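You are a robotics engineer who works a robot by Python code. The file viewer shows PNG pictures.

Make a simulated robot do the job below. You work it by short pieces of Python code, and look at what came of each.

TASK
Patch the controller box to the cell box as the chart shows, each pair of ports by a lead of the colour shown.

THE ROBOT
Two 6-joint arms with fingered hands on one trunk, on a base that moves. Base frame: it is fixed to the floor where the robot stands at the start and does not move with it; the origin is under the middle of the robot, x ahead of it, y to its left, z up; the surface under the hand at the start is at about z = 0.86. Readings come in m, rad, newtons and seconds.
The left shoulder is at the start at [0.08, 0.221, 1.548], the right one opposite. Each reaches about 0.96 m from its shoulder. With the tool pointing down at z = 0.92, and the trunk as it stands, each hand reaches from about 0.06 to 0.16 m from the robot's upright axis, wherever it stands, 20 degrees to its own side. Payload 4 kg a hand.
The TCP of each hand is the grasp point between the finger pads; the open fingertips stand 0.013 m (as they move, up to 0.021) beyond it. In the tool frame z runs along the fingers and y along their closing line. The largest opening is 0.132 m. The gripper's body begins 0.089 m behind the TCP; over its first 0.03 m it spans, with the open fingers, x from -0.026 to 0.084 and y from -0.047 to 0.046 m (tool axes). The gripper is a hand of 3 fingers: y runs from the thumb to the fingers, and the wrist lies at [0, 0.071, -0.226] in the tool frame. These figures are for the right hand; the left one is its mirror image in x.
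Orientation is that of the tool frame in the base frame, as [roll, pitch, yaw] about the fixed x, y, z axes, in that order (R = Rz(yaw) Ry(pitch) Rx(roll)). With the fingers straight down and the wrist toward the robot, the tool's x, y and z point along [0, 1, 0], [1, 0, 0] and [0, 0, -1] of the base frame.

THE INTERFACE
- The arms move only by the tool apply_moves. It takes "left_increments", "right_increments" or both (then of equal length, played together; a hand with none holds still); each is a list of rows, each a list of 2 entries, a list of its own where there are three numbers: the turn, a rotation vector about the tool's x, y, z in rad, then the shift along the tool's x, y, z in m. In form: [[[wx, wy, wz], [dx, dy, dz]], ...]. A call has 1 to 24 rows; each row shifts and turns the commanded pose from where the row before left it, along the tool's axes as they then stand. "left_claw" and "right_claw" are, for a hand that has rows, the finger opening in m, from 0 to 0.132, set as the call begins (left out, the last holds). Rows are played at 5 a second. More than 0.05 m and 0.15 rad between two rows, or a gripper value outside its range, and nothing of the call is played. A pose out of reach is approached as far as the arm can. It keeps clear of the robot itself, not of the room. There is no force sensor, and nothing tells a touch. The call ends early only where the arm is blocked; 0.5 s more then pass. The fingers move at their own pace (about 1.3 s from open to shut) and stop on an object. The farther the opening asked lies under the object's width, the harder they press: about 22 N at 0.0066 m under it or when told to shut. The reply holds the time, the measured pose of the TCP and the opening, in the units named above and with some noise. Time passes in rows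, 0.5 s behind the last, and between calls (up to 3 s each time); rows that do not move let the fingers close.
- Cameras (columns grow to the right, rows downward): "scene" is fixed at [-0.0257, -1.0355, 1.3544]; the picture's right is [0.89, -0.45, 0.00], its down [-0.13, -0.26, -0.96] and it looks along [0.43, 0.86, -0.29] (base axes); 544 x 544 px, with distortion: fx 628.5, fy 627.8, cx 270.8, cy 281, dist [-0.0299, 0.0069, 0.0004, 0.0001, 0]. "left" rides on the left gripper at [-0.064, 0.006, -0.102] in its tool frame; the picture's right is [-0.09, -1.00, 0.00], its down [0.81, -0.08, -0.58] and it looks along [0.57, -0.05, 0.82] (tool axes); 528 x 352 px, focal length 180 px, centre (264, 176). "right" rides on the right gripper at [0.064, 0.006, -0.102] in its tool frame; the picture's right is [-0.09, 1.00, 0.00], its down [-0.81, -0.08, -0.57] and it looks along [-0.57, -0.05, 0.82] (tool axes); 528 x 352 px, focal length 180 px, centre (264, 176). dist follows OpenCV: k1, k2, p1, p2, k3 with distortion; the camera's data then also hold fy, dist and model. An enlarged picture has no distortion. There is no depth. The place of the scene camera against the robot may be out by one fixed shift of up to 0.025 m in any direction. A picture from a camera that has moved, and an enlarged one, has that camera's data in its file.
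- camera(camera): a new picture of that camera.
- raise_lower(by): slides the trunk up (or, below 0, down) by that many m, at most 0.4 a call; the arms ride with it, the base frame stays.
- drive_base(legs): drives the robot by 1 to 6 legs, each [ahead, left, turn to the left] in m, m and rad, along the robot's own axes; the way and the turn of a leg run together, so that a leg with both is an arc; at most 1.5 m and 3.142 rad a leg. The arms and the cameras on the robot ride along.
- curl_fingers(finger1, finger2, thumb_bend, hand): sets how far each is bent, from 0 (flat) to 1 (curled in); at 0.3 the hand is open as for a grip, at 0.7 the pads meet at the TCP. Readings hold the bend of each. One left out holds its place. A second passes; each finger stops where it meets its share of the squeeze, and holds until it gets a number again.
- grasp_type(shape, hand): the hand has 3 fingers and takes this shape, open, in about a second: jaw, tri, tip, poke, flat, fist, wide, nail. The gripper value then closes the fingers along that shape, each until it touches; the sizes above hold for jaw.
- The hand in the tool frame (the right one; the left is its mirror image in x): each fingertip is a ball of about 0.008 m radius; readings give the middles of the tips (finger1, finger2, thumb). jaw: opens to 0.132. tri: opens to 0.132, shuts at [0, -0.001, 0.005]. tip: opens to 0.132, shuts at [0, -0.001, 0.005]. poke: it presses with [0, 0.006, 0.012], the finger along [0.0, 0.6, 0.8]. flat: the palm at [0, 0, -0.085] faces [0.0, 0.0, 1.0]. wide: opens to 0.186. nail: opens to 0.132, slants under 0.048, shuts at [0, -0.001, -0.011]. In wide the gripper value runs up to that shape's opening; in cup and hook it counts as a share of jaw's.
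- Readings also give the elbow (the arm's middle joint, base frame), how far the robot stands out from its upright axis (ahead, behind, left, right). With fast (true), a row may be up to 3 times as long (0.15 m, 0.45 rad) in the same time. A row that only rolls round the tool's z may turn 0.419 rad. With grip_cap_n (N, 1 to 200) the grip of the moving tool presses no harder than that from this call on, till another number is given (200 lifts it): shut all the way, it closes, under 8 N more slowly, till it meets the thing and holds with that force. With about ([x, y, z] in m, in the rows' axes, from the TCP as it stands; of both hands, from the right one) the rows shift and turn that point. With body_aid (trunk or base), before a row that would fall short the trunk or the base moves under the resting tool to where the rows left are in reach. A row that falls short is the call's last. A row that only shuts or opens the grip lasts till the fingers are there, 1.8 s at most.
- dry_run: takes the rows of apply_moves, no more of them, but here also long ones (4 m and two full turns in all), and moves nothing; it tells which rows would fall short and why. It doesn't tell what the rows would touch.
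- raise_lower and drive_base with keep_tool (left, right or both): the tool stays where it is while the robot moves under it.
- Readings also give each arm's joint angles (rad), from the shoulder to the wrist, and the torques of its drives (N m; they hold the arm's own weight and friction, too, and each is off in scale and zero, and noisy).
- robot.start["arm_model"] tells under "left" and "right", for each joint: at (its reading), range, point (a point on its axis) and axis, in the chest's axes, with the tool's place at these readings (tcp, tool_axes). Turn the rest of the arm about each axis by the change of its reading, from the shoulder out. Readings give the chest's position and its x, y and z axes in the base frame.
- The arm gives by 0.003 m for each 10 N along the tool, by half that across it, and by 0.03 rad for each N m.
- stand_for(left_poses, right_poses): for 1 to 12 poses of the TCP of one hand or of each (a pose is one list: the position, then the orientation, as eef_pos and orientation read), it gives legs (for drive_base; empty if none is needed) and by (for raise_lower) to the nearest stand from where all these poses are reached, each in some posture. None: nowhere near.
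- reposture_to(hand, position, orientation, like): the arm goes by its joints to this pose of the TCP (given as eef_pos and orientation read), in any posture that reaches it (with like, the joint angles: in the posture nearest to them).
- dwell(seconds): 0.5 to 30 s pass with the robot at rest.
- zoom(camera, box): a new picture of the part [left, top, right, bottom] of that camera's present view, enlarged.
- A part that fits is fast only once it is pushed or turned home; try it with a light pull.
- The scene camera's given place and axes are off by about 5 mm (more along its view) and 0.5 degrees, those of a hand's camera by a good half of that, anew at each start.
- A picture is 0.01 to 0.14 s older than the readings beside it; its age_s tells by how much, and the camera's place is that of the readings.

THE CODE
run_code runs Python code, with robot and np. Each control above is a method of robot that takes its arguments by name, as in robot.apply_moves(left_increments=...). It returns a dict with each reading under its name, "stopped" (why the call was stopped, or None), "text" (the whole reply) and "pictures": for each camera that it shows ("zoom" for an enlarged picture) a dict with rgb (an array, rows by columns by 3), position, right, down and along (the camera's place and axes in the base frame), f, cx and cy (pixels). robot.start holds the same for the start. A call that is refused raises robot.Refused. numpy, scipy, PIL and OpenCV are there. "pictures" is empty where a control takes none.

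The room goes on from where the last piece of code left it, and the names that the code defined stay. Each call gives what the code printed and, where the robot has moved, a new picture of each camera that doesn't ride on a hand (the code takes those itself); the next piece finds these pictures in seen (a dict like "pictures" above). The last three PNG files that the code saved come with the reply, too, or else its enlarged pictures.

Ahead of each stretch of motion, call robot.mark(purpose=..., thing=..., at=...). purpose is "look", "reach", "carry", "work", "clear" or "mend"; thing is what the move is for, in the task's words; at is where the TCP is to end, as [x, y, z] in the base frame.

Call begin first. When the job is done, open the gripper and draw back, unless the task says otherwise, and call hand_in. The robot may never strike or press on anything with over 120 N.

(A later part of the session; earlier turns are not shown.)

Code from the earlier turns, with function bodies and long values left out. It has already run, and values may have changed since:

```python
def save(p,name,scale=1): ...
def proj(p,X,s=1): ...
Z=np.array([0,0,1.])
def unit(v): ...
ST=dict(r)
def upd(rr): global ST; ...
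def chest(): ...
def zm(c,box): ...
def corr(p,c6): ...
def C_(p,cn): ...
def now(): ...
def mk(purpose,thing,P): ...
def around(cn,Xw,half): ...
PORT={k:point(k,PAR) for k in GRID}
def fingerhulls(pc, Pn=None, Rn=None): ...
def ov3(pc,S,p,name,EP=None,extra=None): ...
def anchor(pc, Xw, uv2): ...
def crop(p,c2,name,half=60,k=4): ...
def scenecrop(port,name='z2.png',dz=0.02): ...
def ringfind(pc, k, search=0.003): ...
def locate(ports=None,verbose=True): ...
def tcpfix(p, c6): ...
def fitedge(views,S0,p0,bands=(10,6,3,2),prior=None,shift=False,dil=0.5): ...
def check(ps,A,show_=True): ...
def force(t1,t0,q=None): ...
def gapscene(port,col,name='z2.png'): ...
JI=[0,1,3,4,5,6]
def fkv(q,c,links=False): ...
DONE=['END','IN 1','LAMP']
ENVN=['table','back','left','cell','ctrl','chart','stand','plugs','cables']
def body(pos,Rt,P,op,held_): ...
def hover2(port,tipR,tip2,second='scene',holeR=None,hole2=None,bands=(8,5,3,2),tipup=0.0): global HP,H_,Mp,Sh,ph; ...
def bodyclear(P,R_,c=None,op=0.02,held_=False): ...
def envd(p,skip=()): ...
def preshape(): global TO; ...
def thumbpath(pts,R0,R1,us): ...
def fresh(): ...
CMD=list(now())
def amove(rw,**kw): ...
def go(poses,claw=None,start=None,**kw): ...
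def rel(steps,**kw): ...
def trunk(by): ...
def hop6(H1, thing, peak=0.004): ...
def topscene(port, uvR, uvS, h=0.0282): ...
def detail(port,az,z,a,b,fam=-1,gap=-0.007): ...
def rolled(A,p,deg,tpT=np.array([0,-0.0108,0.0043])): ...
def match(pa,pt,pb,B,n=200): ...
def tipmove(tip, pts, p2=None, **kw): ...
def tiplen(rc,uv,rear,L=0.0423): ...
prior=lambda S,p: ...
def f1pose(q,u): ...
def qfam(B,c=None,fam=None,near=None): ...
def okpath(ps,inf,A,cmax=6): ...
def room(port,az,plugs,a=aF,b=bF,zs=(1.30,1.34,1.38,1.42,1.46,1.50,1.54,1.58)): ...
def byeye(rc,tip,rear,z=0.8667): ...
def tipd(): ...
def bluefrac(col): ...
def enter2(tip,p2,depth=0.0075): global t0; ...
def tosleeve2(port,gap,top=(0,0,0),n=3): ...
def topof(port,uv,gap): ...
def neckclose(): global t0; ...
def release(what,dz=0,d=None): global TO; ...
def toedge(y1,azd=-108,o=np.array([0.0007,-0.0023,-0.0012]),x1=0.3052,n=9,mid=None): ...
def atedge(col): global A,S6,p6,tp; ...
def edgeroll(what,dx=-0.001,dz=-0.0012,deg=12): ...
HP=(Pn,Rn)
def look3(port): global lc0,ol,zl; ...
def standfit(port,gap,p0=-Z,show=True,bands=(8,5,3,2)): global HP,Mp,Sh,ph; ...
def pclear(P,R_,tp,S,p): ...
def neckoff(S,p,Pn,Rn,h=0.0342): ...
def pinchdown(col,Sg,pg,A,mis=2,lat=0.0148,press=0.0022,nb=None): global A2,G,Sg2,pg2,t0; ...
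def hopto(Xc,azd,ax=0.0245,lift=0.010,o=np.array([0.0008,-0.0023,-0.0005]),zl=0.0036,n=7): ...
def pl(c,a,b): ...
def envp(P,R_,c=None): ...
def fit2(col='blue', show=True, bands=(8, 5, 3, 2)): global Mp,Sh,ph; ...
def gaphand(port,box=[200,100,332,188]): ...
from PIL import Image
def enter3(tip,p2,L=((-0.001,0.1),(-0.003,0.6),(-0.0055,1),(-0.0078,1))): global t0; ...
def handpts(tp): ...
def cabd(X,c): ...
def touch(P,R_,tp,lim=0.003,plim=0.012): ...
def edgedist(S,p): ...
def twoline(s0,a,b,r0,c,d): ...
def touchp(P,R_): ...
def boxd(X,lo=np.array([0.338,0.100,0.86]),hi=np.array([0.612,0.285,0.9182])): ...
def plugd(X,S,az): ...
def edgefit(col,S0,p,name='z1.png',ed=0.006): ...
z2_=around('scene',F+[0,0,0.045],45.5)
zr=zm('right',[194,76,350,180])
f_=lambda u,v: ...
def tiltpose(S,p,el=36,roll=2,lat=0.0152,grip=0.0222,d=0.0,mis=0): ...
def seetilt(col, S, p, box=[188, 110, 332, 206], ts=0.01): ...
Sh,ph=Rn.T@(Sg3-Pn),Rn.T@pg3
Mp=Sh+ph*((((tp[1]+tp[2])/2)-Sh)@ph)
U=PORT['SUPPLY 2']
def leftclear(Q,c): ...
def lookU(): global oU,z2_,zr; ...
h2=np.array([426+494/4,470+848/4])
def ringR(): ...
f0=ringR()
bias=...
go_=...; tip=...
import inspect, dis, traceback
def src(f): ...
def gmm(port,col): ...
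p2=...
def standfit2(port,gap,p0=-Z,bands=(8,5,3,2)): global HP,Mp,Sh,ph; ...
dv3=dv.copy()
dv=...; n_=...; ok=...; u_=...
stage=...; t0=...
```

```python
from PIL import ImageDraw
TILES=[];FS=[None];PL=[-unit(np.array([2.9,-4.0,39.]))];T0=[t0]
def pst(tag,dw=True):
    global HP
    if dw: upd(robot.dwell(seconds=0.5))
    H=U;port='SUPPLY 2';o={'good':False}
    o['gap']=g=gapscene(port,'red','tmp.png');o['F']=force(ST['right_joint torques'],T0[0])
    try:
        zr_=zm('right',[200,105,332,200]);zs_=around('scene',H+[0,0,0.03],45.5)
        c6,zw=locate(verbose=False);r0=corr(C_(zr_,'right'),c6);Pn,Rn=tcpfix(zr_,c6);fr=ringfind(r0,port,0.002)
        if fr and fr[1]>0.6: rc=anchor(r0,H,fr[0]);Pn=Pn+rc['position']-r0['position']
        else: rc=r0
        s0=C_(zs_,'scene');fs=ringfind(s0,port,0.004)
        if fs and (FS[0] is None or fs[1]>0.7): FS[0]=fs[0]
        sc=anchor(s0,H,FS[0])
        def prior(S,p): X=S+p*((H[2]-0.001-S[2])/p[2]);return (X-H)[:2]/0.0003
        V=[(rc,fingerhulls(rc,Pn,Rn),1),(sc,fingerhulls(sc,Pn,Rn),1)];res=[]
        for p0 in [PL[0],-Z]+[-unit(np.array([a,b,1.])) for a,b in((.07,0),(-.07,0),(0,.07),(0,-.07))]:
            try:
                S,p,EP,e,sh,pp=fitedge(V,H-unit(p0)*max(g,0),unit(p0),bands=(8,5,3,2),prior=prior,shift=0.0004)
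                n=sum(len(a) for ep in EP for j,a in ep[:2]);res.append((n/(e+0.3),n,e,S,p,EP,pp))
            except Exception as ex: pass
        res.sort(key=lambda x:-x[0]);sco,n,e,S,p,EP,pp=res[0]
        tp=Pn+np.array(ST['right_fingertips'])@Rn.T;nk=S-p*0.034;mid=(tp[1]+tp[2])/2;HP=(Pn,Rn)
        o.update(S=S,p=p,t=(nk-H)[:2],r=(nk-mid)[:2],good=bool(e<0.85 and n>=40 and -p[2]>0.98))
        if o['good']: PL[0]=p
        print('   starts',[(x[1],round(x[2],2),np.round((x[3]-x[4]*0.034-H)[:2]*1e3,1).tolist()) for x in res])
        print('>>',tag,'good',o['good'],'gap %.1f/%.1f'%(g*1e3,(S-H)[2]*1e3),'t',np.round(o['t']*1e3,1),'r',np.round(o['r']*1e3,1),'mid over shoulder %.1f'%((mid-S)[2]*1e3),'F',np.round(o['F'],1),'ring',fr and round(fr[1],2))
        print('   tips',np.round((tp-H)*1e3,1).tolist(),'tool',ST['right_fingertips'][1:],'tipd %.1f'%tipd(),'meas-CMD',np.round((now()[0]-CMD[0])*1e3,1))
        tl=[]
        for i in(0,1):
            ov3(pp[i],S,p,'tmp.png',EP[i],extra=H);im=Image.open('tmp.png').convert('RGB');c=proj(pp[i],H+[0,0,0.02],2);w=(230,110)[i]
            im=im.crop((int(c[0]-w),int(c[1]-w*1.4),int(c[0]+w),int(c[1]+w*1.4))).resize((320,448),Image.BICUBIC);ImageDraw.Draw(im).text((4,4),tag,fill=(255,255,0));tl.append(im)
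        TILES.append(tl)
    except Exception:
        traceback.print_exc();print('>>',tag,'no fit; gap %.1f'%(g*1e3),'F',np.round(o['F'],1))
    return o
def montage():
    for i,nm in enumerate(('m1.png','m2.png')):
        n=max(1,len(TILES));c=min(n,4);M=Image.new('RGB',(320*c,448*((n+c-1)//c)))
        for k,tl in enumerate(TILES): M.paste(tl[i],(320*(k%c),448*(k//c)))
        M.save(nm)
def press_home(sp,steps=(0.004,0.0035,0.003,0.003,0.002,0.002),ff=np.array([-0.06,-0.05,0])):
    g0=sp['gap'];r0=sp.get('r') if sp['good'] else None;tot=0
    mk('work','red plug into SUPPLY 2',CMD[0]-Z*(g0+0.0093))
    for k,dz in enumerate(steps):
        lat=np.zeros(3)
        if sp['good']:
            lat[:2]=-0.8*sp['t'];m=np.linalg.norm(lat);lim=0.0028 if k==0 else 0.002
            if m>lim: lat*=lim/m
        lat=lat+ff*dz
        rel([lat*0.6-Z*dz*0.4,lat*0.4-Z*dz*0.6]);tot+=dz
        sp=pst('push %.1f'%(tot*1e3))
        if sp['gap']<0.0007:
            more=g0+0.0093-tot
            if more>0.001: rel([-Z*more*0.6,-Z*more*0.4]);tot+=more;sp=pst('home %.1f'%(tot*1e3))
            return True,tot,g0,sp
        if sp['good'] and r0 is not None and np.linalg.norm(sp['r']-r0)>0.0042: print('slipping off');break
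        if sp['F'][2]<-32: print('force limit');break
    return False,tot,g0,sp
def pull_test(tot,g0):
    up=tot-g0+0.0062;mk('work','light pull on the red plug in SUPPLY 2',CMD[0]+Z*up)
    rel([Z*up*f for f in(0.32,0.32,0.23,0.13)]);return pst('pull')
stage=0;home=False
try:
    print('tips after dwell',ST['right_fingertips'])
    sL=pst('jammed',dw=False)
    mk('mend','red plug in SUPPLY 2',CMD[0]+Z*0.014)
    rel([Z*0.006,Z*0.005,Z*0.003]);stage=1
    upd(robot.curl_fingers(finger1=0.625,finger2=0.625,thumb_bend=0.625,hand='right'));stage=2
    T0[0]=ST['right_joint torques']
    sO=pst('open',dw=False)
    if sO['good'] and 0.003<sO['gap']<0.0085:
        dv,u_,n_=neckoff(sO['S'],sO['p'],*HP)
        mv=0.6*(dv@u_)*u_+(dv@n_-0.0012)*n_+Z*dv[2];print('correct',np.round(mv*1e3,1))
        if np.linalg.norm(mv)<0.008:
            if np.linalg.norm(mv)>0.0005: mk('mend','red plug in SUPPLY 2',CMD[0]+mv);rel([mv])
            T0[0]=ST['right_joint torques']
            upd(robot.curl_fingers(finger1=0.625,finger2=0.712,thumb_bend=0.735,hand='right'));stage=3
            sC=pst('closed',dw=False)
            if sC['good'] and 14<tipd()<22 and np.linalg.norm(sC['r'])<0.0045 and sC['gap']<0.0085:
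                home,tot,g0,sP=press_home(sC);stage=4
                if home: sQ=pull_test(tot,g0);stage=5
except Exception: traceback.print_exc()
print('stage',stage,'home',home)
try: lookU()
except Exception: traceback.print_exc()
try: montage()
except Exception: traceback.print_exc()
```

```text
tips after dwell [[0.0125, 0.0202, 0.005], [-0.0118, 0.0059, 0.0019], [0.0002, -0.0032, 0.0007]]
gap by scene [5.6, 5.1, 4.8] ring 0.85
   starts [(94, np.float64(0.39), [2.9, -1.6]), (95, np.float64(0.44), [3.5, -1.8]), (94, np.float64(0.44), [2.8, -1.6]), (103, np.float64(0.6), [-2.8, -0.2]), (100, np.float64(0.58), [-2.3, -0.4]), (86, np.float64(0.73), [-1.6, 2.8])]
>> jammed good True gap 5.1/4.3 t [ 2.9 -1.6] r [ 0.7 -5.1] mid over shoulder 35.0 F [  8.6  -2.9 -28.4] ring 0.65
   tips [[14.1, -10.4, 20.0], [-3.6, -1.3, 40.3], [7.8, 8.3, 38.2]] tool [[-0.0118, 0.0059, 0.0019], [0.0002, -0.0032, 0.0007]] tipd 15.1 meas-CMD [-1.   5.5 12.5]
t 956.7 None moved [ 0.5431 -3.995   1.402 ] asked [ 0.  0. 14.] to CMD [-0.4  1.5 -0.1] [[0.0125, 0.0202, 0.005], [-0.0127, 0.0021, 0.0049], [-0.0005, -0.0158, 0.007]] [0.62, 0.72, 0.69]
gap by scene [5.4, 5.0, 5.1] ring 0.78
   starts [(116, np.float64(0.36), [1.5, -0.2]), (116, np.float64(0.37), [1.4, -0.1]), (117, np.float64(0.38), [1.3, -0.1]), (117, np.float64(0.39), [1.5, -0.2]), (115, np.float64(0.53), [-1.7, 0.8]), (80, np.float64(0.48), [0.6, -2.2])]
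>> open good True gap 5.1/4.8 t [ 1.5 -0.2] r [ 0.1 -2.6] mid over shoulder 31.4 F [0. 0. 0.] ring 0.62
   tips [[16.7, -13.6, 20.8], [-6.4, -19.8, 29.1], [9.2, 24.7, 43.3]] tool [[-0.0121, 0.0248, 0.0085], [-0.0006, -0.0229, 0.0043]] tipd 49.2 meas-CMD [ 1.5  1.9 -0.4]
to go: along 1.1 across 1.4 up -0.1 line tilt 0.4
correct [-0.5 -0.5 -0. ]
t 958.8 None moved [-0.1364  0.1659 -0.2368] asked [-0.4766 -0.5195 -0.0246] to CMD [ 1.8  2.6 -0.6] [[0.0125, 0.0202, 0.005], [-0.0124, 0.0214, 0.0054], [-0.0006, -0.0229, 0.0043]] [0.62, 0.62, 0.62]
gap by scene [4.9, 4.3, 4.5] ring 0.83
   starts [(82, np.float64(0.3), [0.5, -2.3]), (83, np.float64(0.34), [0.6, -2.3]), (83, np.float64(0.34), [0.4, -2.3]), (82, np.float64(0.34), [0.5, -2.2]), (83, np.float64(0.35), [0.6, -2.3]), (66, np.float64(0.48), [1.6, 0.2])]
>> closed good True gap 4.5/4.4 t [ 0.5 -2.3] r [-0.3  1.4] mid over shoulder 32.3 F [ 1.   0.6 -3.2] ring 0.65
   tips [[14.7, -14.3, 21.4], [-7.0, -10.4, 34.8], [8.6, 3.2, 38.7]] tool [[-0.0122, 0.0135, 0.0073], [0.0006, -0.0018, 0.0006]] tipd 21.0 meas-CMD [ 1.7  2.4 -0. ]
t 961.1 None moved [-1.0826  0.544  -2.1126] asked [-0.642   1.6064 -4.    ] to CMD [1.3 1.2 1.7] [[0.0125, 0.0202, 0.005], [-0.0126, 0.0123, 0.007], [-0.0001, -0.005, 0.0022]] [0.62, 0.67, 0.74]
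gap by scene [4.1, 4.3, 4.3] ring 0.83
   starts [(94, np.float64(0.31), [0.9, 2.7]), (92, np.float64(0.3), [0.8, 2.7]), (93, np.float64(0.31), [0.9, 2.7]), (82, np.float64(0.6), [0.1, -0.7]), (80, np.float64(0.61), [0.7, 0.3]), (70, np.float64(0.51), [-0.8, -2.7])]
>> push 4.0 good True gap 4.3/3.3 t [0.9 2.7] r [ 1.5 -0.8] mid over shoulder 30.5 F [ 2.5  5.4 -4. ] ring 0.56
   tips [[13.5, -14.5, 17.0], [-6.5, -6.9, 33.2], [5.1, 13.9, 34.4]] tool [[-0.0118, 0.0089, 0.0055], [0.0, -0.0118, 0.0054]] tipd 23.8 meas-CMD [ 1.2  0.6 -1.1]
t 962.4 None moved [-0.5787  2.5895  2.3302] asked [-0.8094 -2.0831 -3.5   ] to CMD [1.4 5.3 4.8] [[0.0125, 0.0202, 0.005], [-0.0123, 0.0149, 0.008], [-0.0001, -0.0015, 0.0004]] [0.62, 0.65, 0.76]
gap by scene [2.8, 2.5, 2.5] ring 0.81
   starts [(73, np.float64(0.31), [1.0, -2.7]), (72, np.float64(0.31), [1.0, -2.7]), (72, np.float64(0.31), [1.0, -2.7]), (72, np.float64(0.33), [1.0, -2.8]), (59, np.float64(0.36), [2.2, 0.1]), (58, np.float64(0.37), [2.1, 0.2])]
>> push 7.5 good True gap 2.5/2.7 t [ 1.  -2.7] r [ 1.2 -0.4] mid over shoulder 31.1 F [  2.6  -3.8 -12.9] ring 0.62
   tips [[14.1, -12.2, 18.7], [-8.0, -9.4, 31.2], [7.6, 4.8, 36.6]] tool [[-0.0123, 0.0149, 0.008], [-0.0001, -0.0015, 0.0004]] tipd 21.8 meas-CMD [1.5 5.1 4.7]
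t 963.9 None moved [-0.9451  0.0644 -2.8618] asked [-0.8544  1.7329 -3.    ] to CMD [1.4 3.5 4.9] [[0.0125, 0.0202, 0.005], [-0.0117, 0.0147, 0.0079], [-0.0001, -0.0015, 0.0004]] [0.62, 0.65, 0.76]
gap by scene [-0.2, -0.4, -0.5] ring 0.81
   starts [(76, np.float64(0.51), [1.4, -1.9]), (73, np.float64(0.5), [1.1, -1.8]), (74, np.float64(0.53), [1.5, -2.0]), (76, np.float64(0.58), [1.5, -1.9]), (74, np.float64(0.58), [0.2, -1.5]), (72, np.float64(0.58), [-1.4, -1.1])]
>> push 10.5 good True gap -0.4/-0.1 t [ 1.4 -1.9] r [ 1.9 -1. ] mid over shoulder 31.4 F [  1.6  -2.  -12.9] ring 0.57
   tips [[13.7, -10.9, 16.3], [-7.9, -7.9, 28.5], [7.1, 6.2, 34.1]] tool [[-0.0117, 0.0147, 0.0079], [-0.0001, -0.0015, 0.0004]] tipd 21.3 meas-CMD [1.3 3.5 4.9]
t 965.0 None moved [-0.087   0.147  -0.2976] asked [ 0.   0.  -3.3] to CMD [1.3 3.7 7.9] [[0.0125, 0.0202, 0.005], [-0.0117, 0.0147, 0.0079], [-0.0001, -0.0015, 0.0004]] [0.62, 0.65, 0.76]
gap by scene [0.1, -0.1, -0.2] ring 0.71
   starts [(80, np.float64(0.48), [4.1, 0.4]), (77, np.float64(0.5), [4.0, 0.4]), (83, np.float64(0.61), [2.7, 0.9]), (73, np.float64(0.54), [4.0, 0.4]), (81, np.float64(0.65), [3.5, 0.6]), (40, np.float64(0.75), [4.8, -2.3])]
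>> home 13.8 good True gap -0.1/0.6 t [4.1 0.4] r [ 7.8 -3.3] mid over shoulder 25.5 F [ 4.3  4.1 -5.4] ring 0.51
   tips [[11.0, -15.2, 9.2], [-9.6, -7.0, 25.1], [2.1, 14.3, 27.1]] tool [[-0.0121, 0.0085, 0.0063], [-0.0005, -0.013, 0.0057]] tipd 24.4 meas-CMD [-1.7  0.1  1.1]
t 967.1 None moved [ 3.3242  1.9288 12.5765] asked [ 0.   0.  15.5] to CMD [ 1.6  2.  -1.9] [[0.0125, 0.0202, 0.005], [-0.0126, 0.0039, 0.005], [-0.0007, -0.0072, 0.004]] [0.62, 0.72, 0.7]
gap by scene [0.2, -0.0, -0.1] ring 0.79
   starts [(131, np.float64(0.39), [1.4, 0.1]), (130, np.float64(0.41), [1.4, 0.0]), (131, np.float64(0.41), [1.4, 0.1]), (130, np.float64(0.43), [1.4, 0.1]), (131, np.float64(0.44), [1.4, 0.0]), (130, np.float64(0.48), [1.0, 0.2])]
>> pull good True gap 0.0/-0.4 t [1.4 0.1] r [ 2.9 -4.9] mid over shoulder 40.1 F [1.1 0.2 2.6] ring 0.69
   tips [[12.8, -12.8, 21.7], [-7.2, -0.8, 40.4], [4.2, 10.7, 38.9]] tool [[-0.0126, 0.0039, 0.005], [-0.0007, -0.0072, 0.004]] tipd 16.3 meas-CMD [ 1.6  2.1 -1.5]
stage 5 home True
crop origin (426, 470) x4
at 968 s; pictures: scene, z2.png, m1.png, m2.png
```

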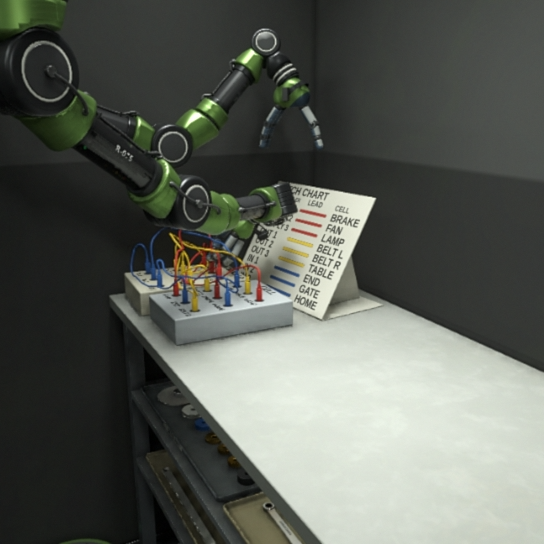

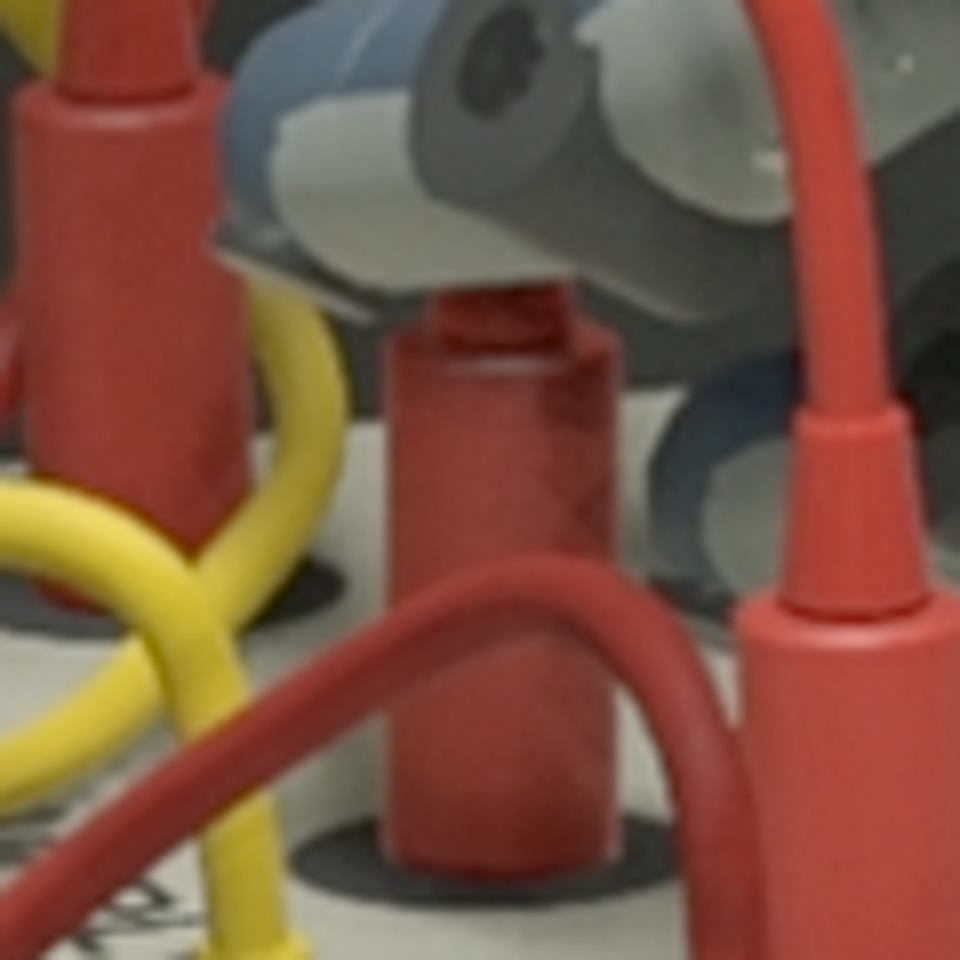

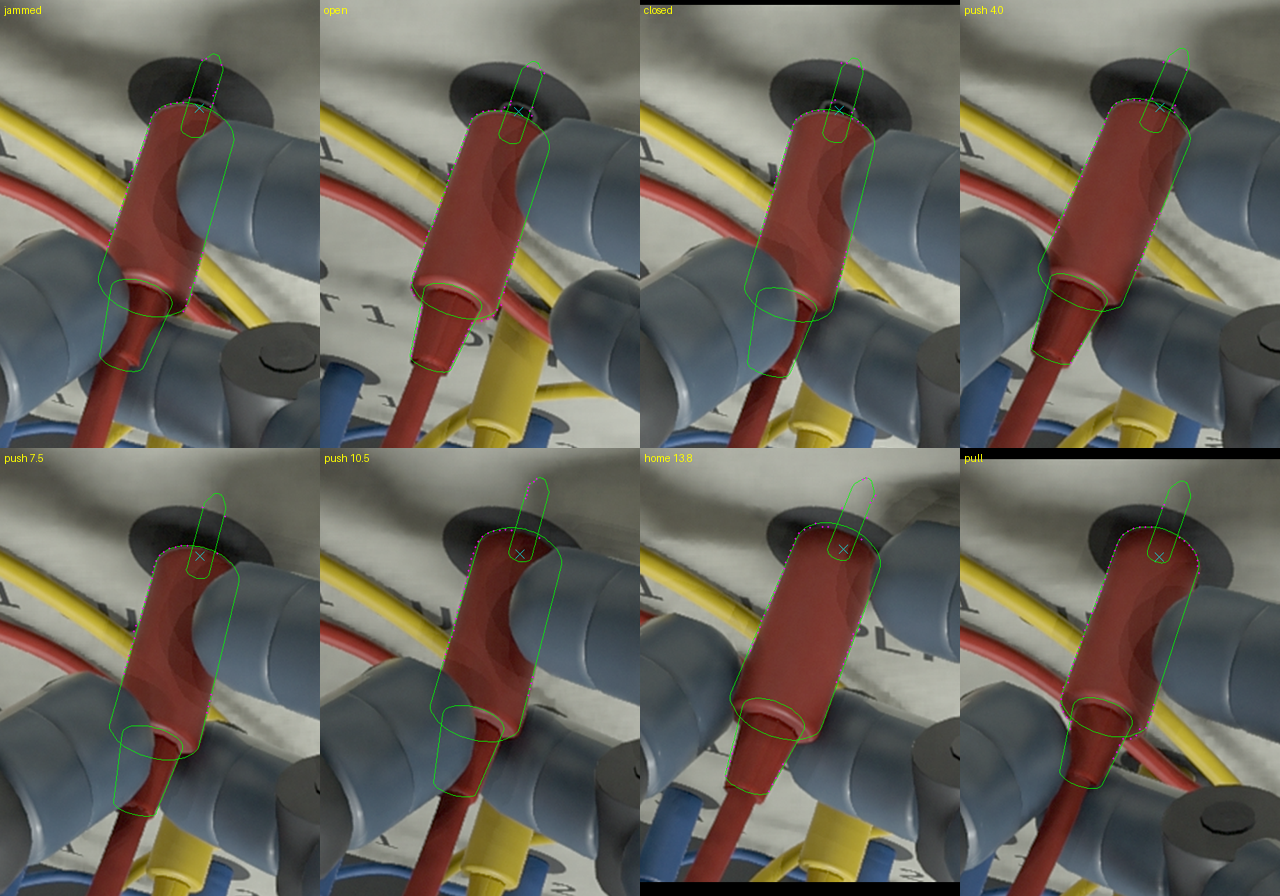

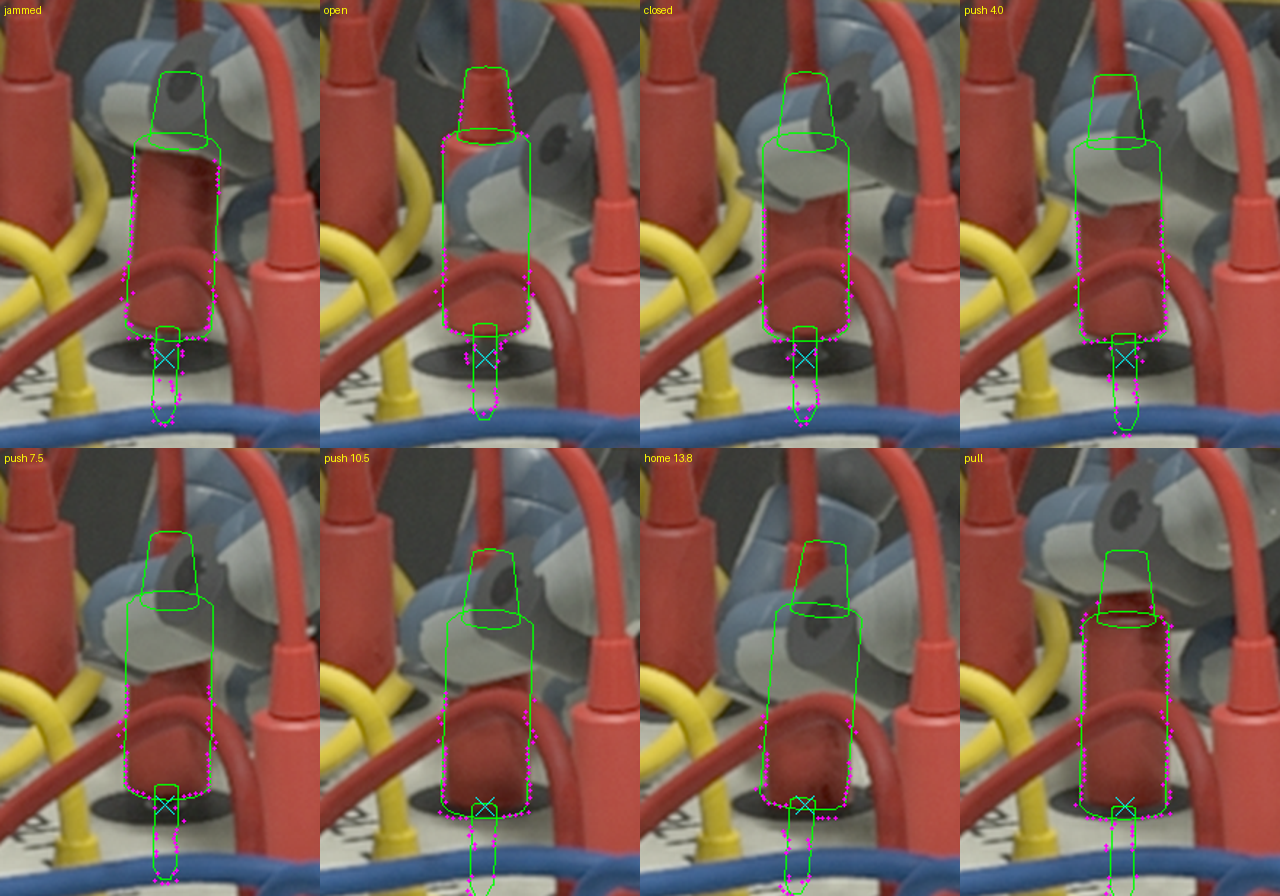

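```python
DONE.append('SUPPLY 2');stage=0
try:
    d_r=unit(-CMD[1][:,2]+[0,0,0.25])
    try:
        q=np.array(ST['right_joint angles']);pe,Re,Pe=fkv(q[JI][None],chest(),True);b,rad=body(pe,Re,Pe,0.03,False)
        for s_ in (0,0.02,0.041):
            D=(envd(b+d_r*s_)-rad[:,None])[0].min(0);print(s_,{n:int(v*1e3) for n,v in zip(ENVN,D) if v<0.07})
    except Exception as e: print('no clearance estimate',e)
    release('red plug in SUPPLY 2',0,d=d_r);stage=1
    g=gapscene('SUPPLY 2','red','tmp.png')
    if g<0.001:
        away=np.array([-0.02,-0.08,0.06])
        mk('clear','hand away from the leads',CMD[0]+Z*0.14+away)
        trunk(0.14);stage=2
        rw=[[[0,0,0],(CMD[1].T@(away*f)).tolist()] for f in (0.15,0.3,0.3,0.18,0.07)]
        t_=robot.dry_run(right_increments=rw)['text'].split('\n')[0];print(t_[:300])
        if 'every row' not in t_:
            away=np.array([0,-0.03,0.03]);rw=[[[0,0,0],(CMD[1].T@(away*f)).tolist()] for f in (0.15,0.3,0.3,0.18,0.07)]
        r_=upd(robot.apply_moves(right_increments=rw,right_claw=0.132));CMD[0]=CMD[0]+away;stage=3
        print(r_['stopped'],r_['text'][:900])
except Exception: traceback.print_exc()
print('stage',stage)
COL={'SUPPLY 1':'red','SUPPLY 2':'red','SUPPLY 3':'red','BRAKE':'red','FAN':'red','LAMP':'red','OUT 1':'yellow','OUT 2':'yellow','OUT 3':'yellow','BELT L':'yellow','BELT R':'yellow','TABLE':'yellow','IN 1':'blue','IN 2':'blue','IN 3':'blue','END':'blue','GATE':'blue','HOME':'blue'}
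for k,c in COL.items():
    try: print(k,end=': ');gapscene(k,c,'tmp.png')
    except Exception as e: print('fail',e)
try:
    Cb=np.array([0.465,0.29,0.95])
    save(around('scene',Cb+[0,0,0.01],85),'v1.png',2)
    save(around('left',Cb,130),'v2.png',2.4)
    save(around('right',Cb,170),'v3.png',2.4)
except Exception: traceback.print_exc()
```

```text
0 {'ctrl': 17, 'plugs': 0, 'cables': 4, 'larm': 63}
0.02 {'ctrl': 34, 'plugs': 1, 'cables': 4, 'larm': 50}
0.041 {'ctrl': 52, 'plugs': 11, 'cables': 4, 'larm': 39}
[[0.0125, 0.0202, 0.005], [-0.0125, 0.0194, 0.0062], [-0.0001, -0.0101, 0.0041]]
t 970.1 None moved [ 19.0785 -13.5838  37.192 ] asked [ 17.4521 -14.5649  35.1327] to CMD [1.9 2.5 0. ] [[0.0125, 0.0202, 0.005], [-0.0125, 0.0215, 0.0055], [-0.0005, -0.0108, 0.004]] [0.62, 0.62, 0.69]
gap by scene [0.3, 0.2, 0.1] ring 0.71
972.3 None [0.0049, 0.1703, 1.5195] to CMD [ 1.8  3.1 -0.7] [[0.0125, 0.0202, 0.005], [-0.0125, 0.0215, 0.0055], [-0.0005, -0.0108, 0.004]]
every row is in reach
None time: 973.8
left_eef_pos: [0.7408, 0.3506, 1.3744]
left_orientation: [-3.139, -0.006, -2.498]
left_gripper_width: 0.1318
left_shape: jaw
left_bend: [0.3, 0.3, 0.3]
left_fingertips: [[-0.0117, 0.0736, 0.0055], [0.0117, 0.0742, 0.0055], [-0.0005, -0.0754, 0.0039]]
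left_joint angles: [0.026, 1.089, 0.0, 1.295, 0.585, -1.874, 2.513]
left_joint torques: [-0.41, 24.48, -1.38, 5.82, 0.62, 0.51, -0.17]
left_elbow: [0.4311, 0.4003, 1.3787]
right_eef_pos: [0.5415, 0.2989, 1.1948]
right_orientation: [-2.718, 0.54, 0.143]
right_gripper_width: 0.1304
right_shape: tip
right_bend: [0.3, 0.3, 0.31]
right_fingertips: [[0.0121, 0.0741, 0.0043], [-0.0114, 0.0742, 0.0057], [0.0001, -0.0748, 0.0049]]
right_joint angles: [-0.349, 0.712, 0.0, 1.23, 1.223, -1.74, 2.489]
right_joint torques: [1.65, 20.29, -1.08, 7.25, 0.86, 0.34, 0.2]
right_elbow: [0.336, 0.0425, 1.2612]
right joints allow a turn about the tool'
stage 3
SUPPLY 1: gap by scene [0.5, 5.2, 3.0] ring 0.61
SUPPLY 2: gap by scene [0.2, 0.2, 0.1] ring 0.79
SUPPLY 3: gap by scene [0.2, -0.8, 0.2] ring 0.56
BRAKE: gap by scene [0.2, 0.2, 0.2] ring 0.83
FAN: gap by scene [0.1, 0.1, 0.1] ring 0.83
LAMP: gap by scene [-0.0, -0.0, -0.0] ring 0.83
OUT 1: gap by scene [-3.0, 5.1, -1.4] ring 0.62
OUT 2: gap by scene [3.8, 3.9, 3.4] ring 0.15
OUT 3: gap by scene [1.2, -2.5, -3.0] ring 0.28
BELT L: gap by scene [-0.0, 0.1, -0.0] ring 0.79
BELT R: gap by scene [-0.0, 0.1, 0.1] ring 0.82
TABLE: gap by scene [-0.0, -0.0, -0.1] ring 0.81
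IN 1: gap by scene [-0.1, -0.0, -0.1] ring 0.51
IN 2: gap by scene [-0.1, -0.1, -0.1] ring 0.53
IN 3: gap by scene [-2.5, -2.9, -3.0] ring 0.56
END: gap by scene [0.2, 0.2, 0.1] ring 0.83
GATE: gap by scene [-0.5, -1.6, 0.3] ring 0.78
HOME: gap by scene [0.1, 0.1, 0.1] ring 0.82
at 974 s; pictures: scene, v1.png, v2.png, v3.png
```

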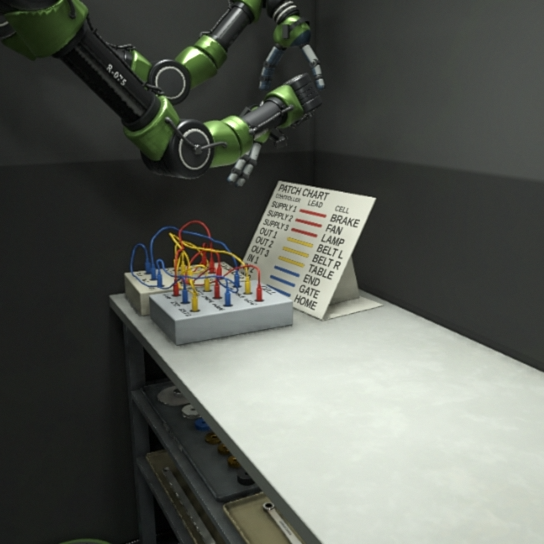

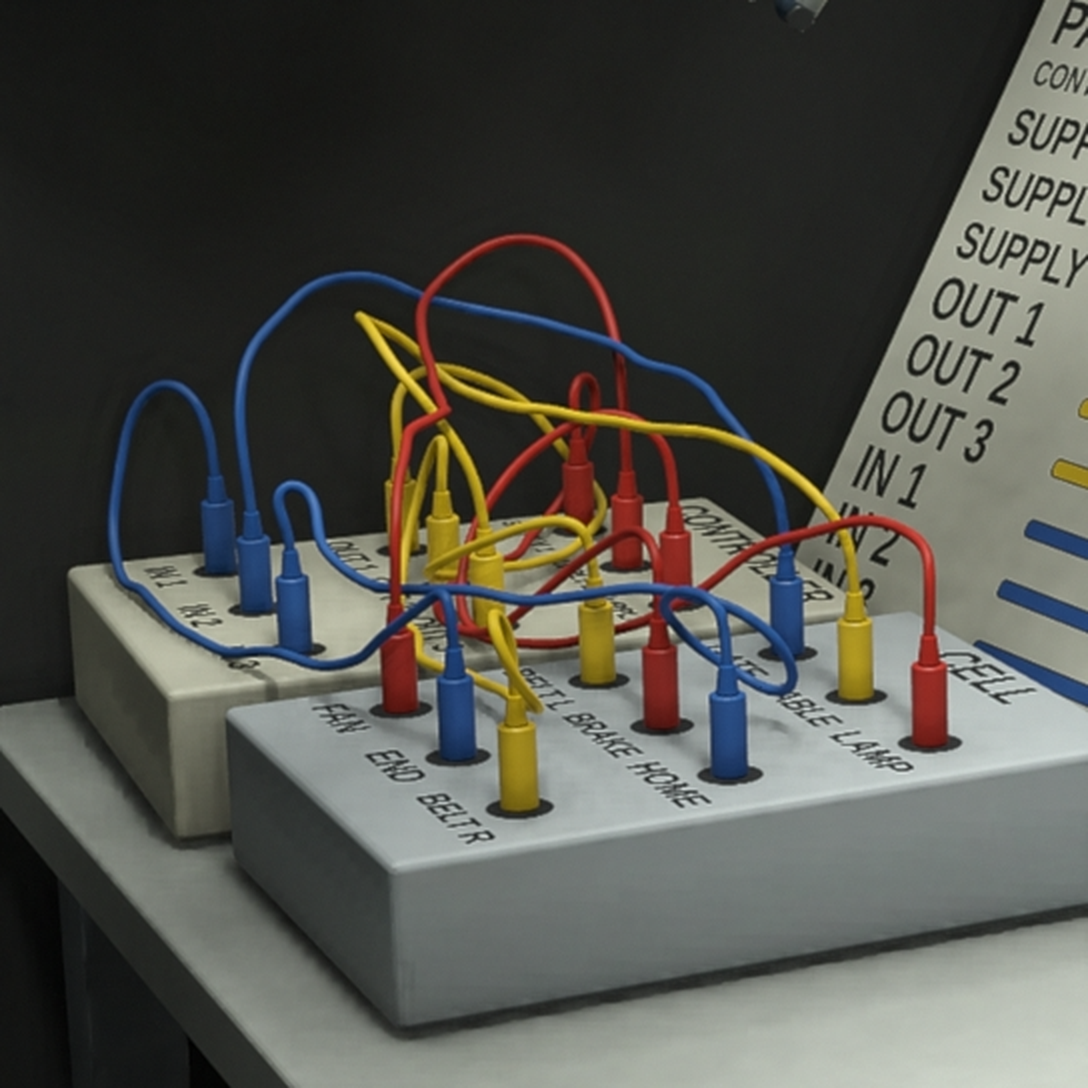

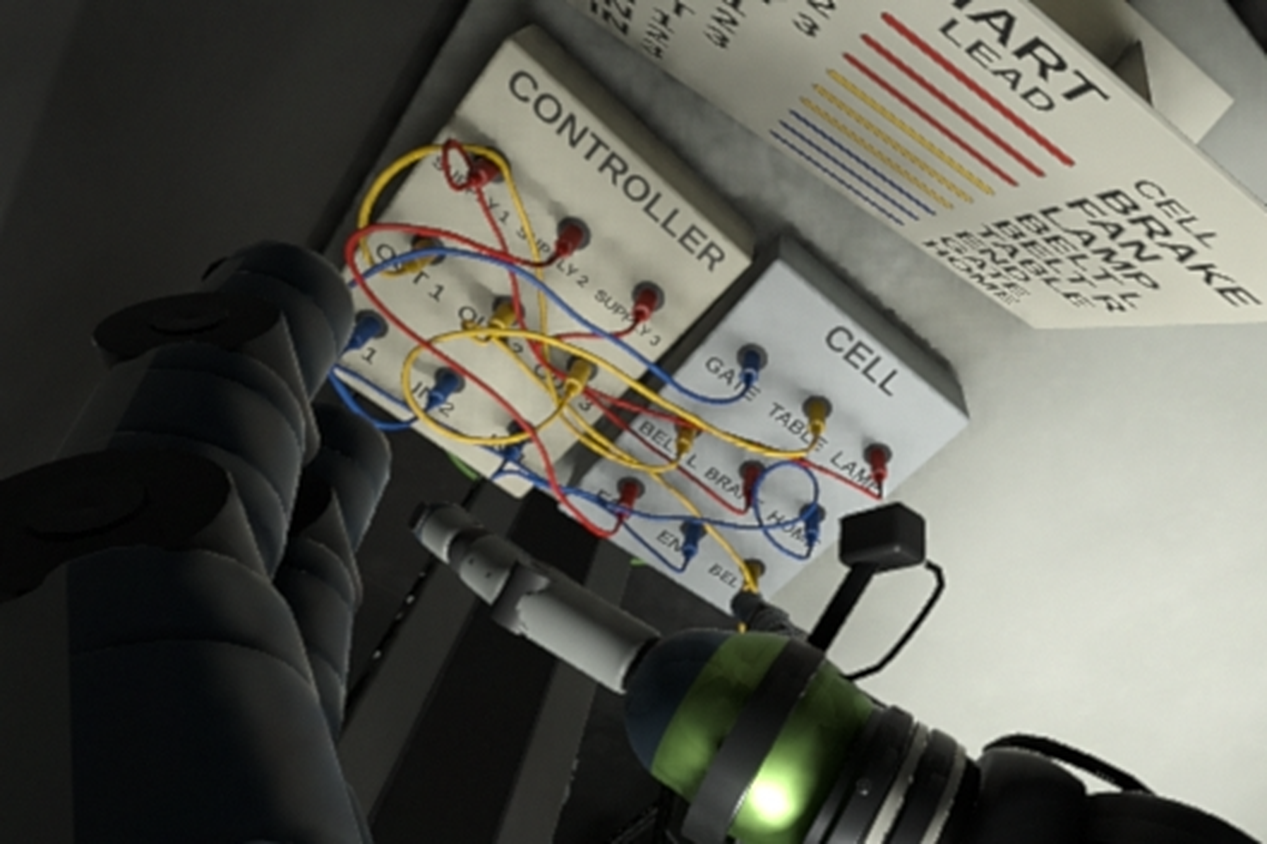

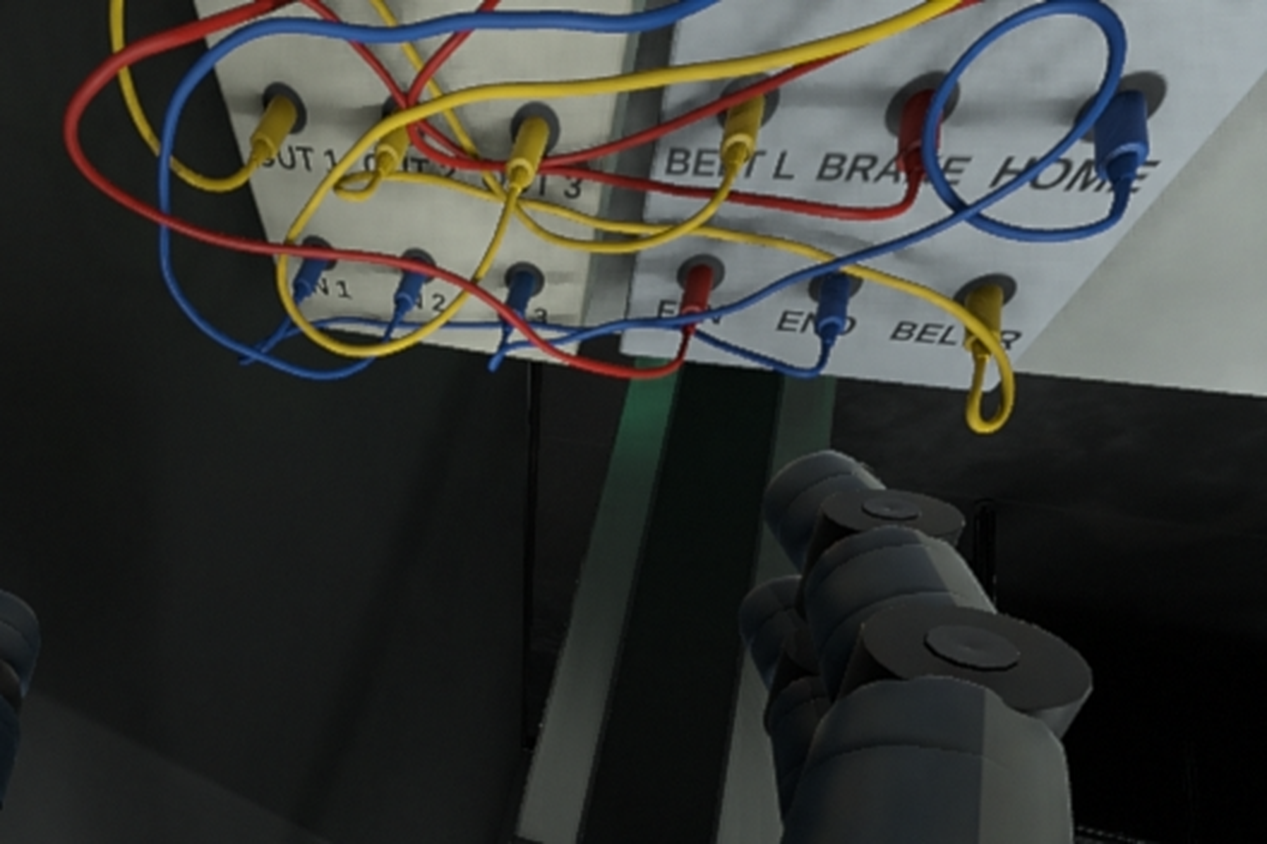

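```python
try:
    zs_=around('scene',PORT['OUT 2']+[0,0,0.02],45.5);s0=C_(zs_,'scene')
    # one anchor for all: the clearly seen ring of SUPPLY 2
    f_=ringfind(s0,'SUPPLY 2',0.004);sc=anchor(s0,PORT['SUPPLY 2'],f_[0]);print('anchor ring',round(f_[1],2))
    im0=Image.fromarray((np.clip(sc['rgb']/255.,0,1)**0.7*255).astype(np.uint8));K=5
    names=['SUPPLY 1','SUPPLY 2','SUPPLY 3','OUT 1','OUT 2','OUT 3','IN 1','IN 2','IN 3'];M=Image.new('RGB',(250*5,600*2))
    th=np.linspace(0,2*np.pi,40)
    for i,k in enumerate(names):
        H=PORT[k];c=proj(sc,H+[0,0,0.019]);x0,y0=int(c[0])-25,int(c[1])-60
        t=im0.crop((x0,y0,x0+50,y0+120)).resize((250,600),Image.BICUBIC);dr=ImageDraw.Draw(t)
        for r_,h_ in((0.006,0),(0.006,0.028),(0.0029,0.038)):
            uv=proj(sc,H+np.c_[r_*np.cos(th),r_*np.sin(th),np.full(40,h_)]);dr.line([((u-x0+0.5)*K,(v-y0+0.5)*K) for u,v in uv],fill=(0,255,0),width=1)
        dr.text((4,4),k,fill=(255,255,255));M.paste(t,(250*(i%5),600*(i//5)))
    M.save('w1.png')
except Exception: traceback.print_exc()
try:
    save(zm('scene',[236,175,384,323]),'w2.png',1.6)
    save(around('left',np.array([0.465,0.30,0.95]),75),'w3.png',2.6)
except Exception: traceback.print_exc()
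```

```text
anchor ring 0.81
at 974 s; pictures: w1.png, w2.png, w3.png
```

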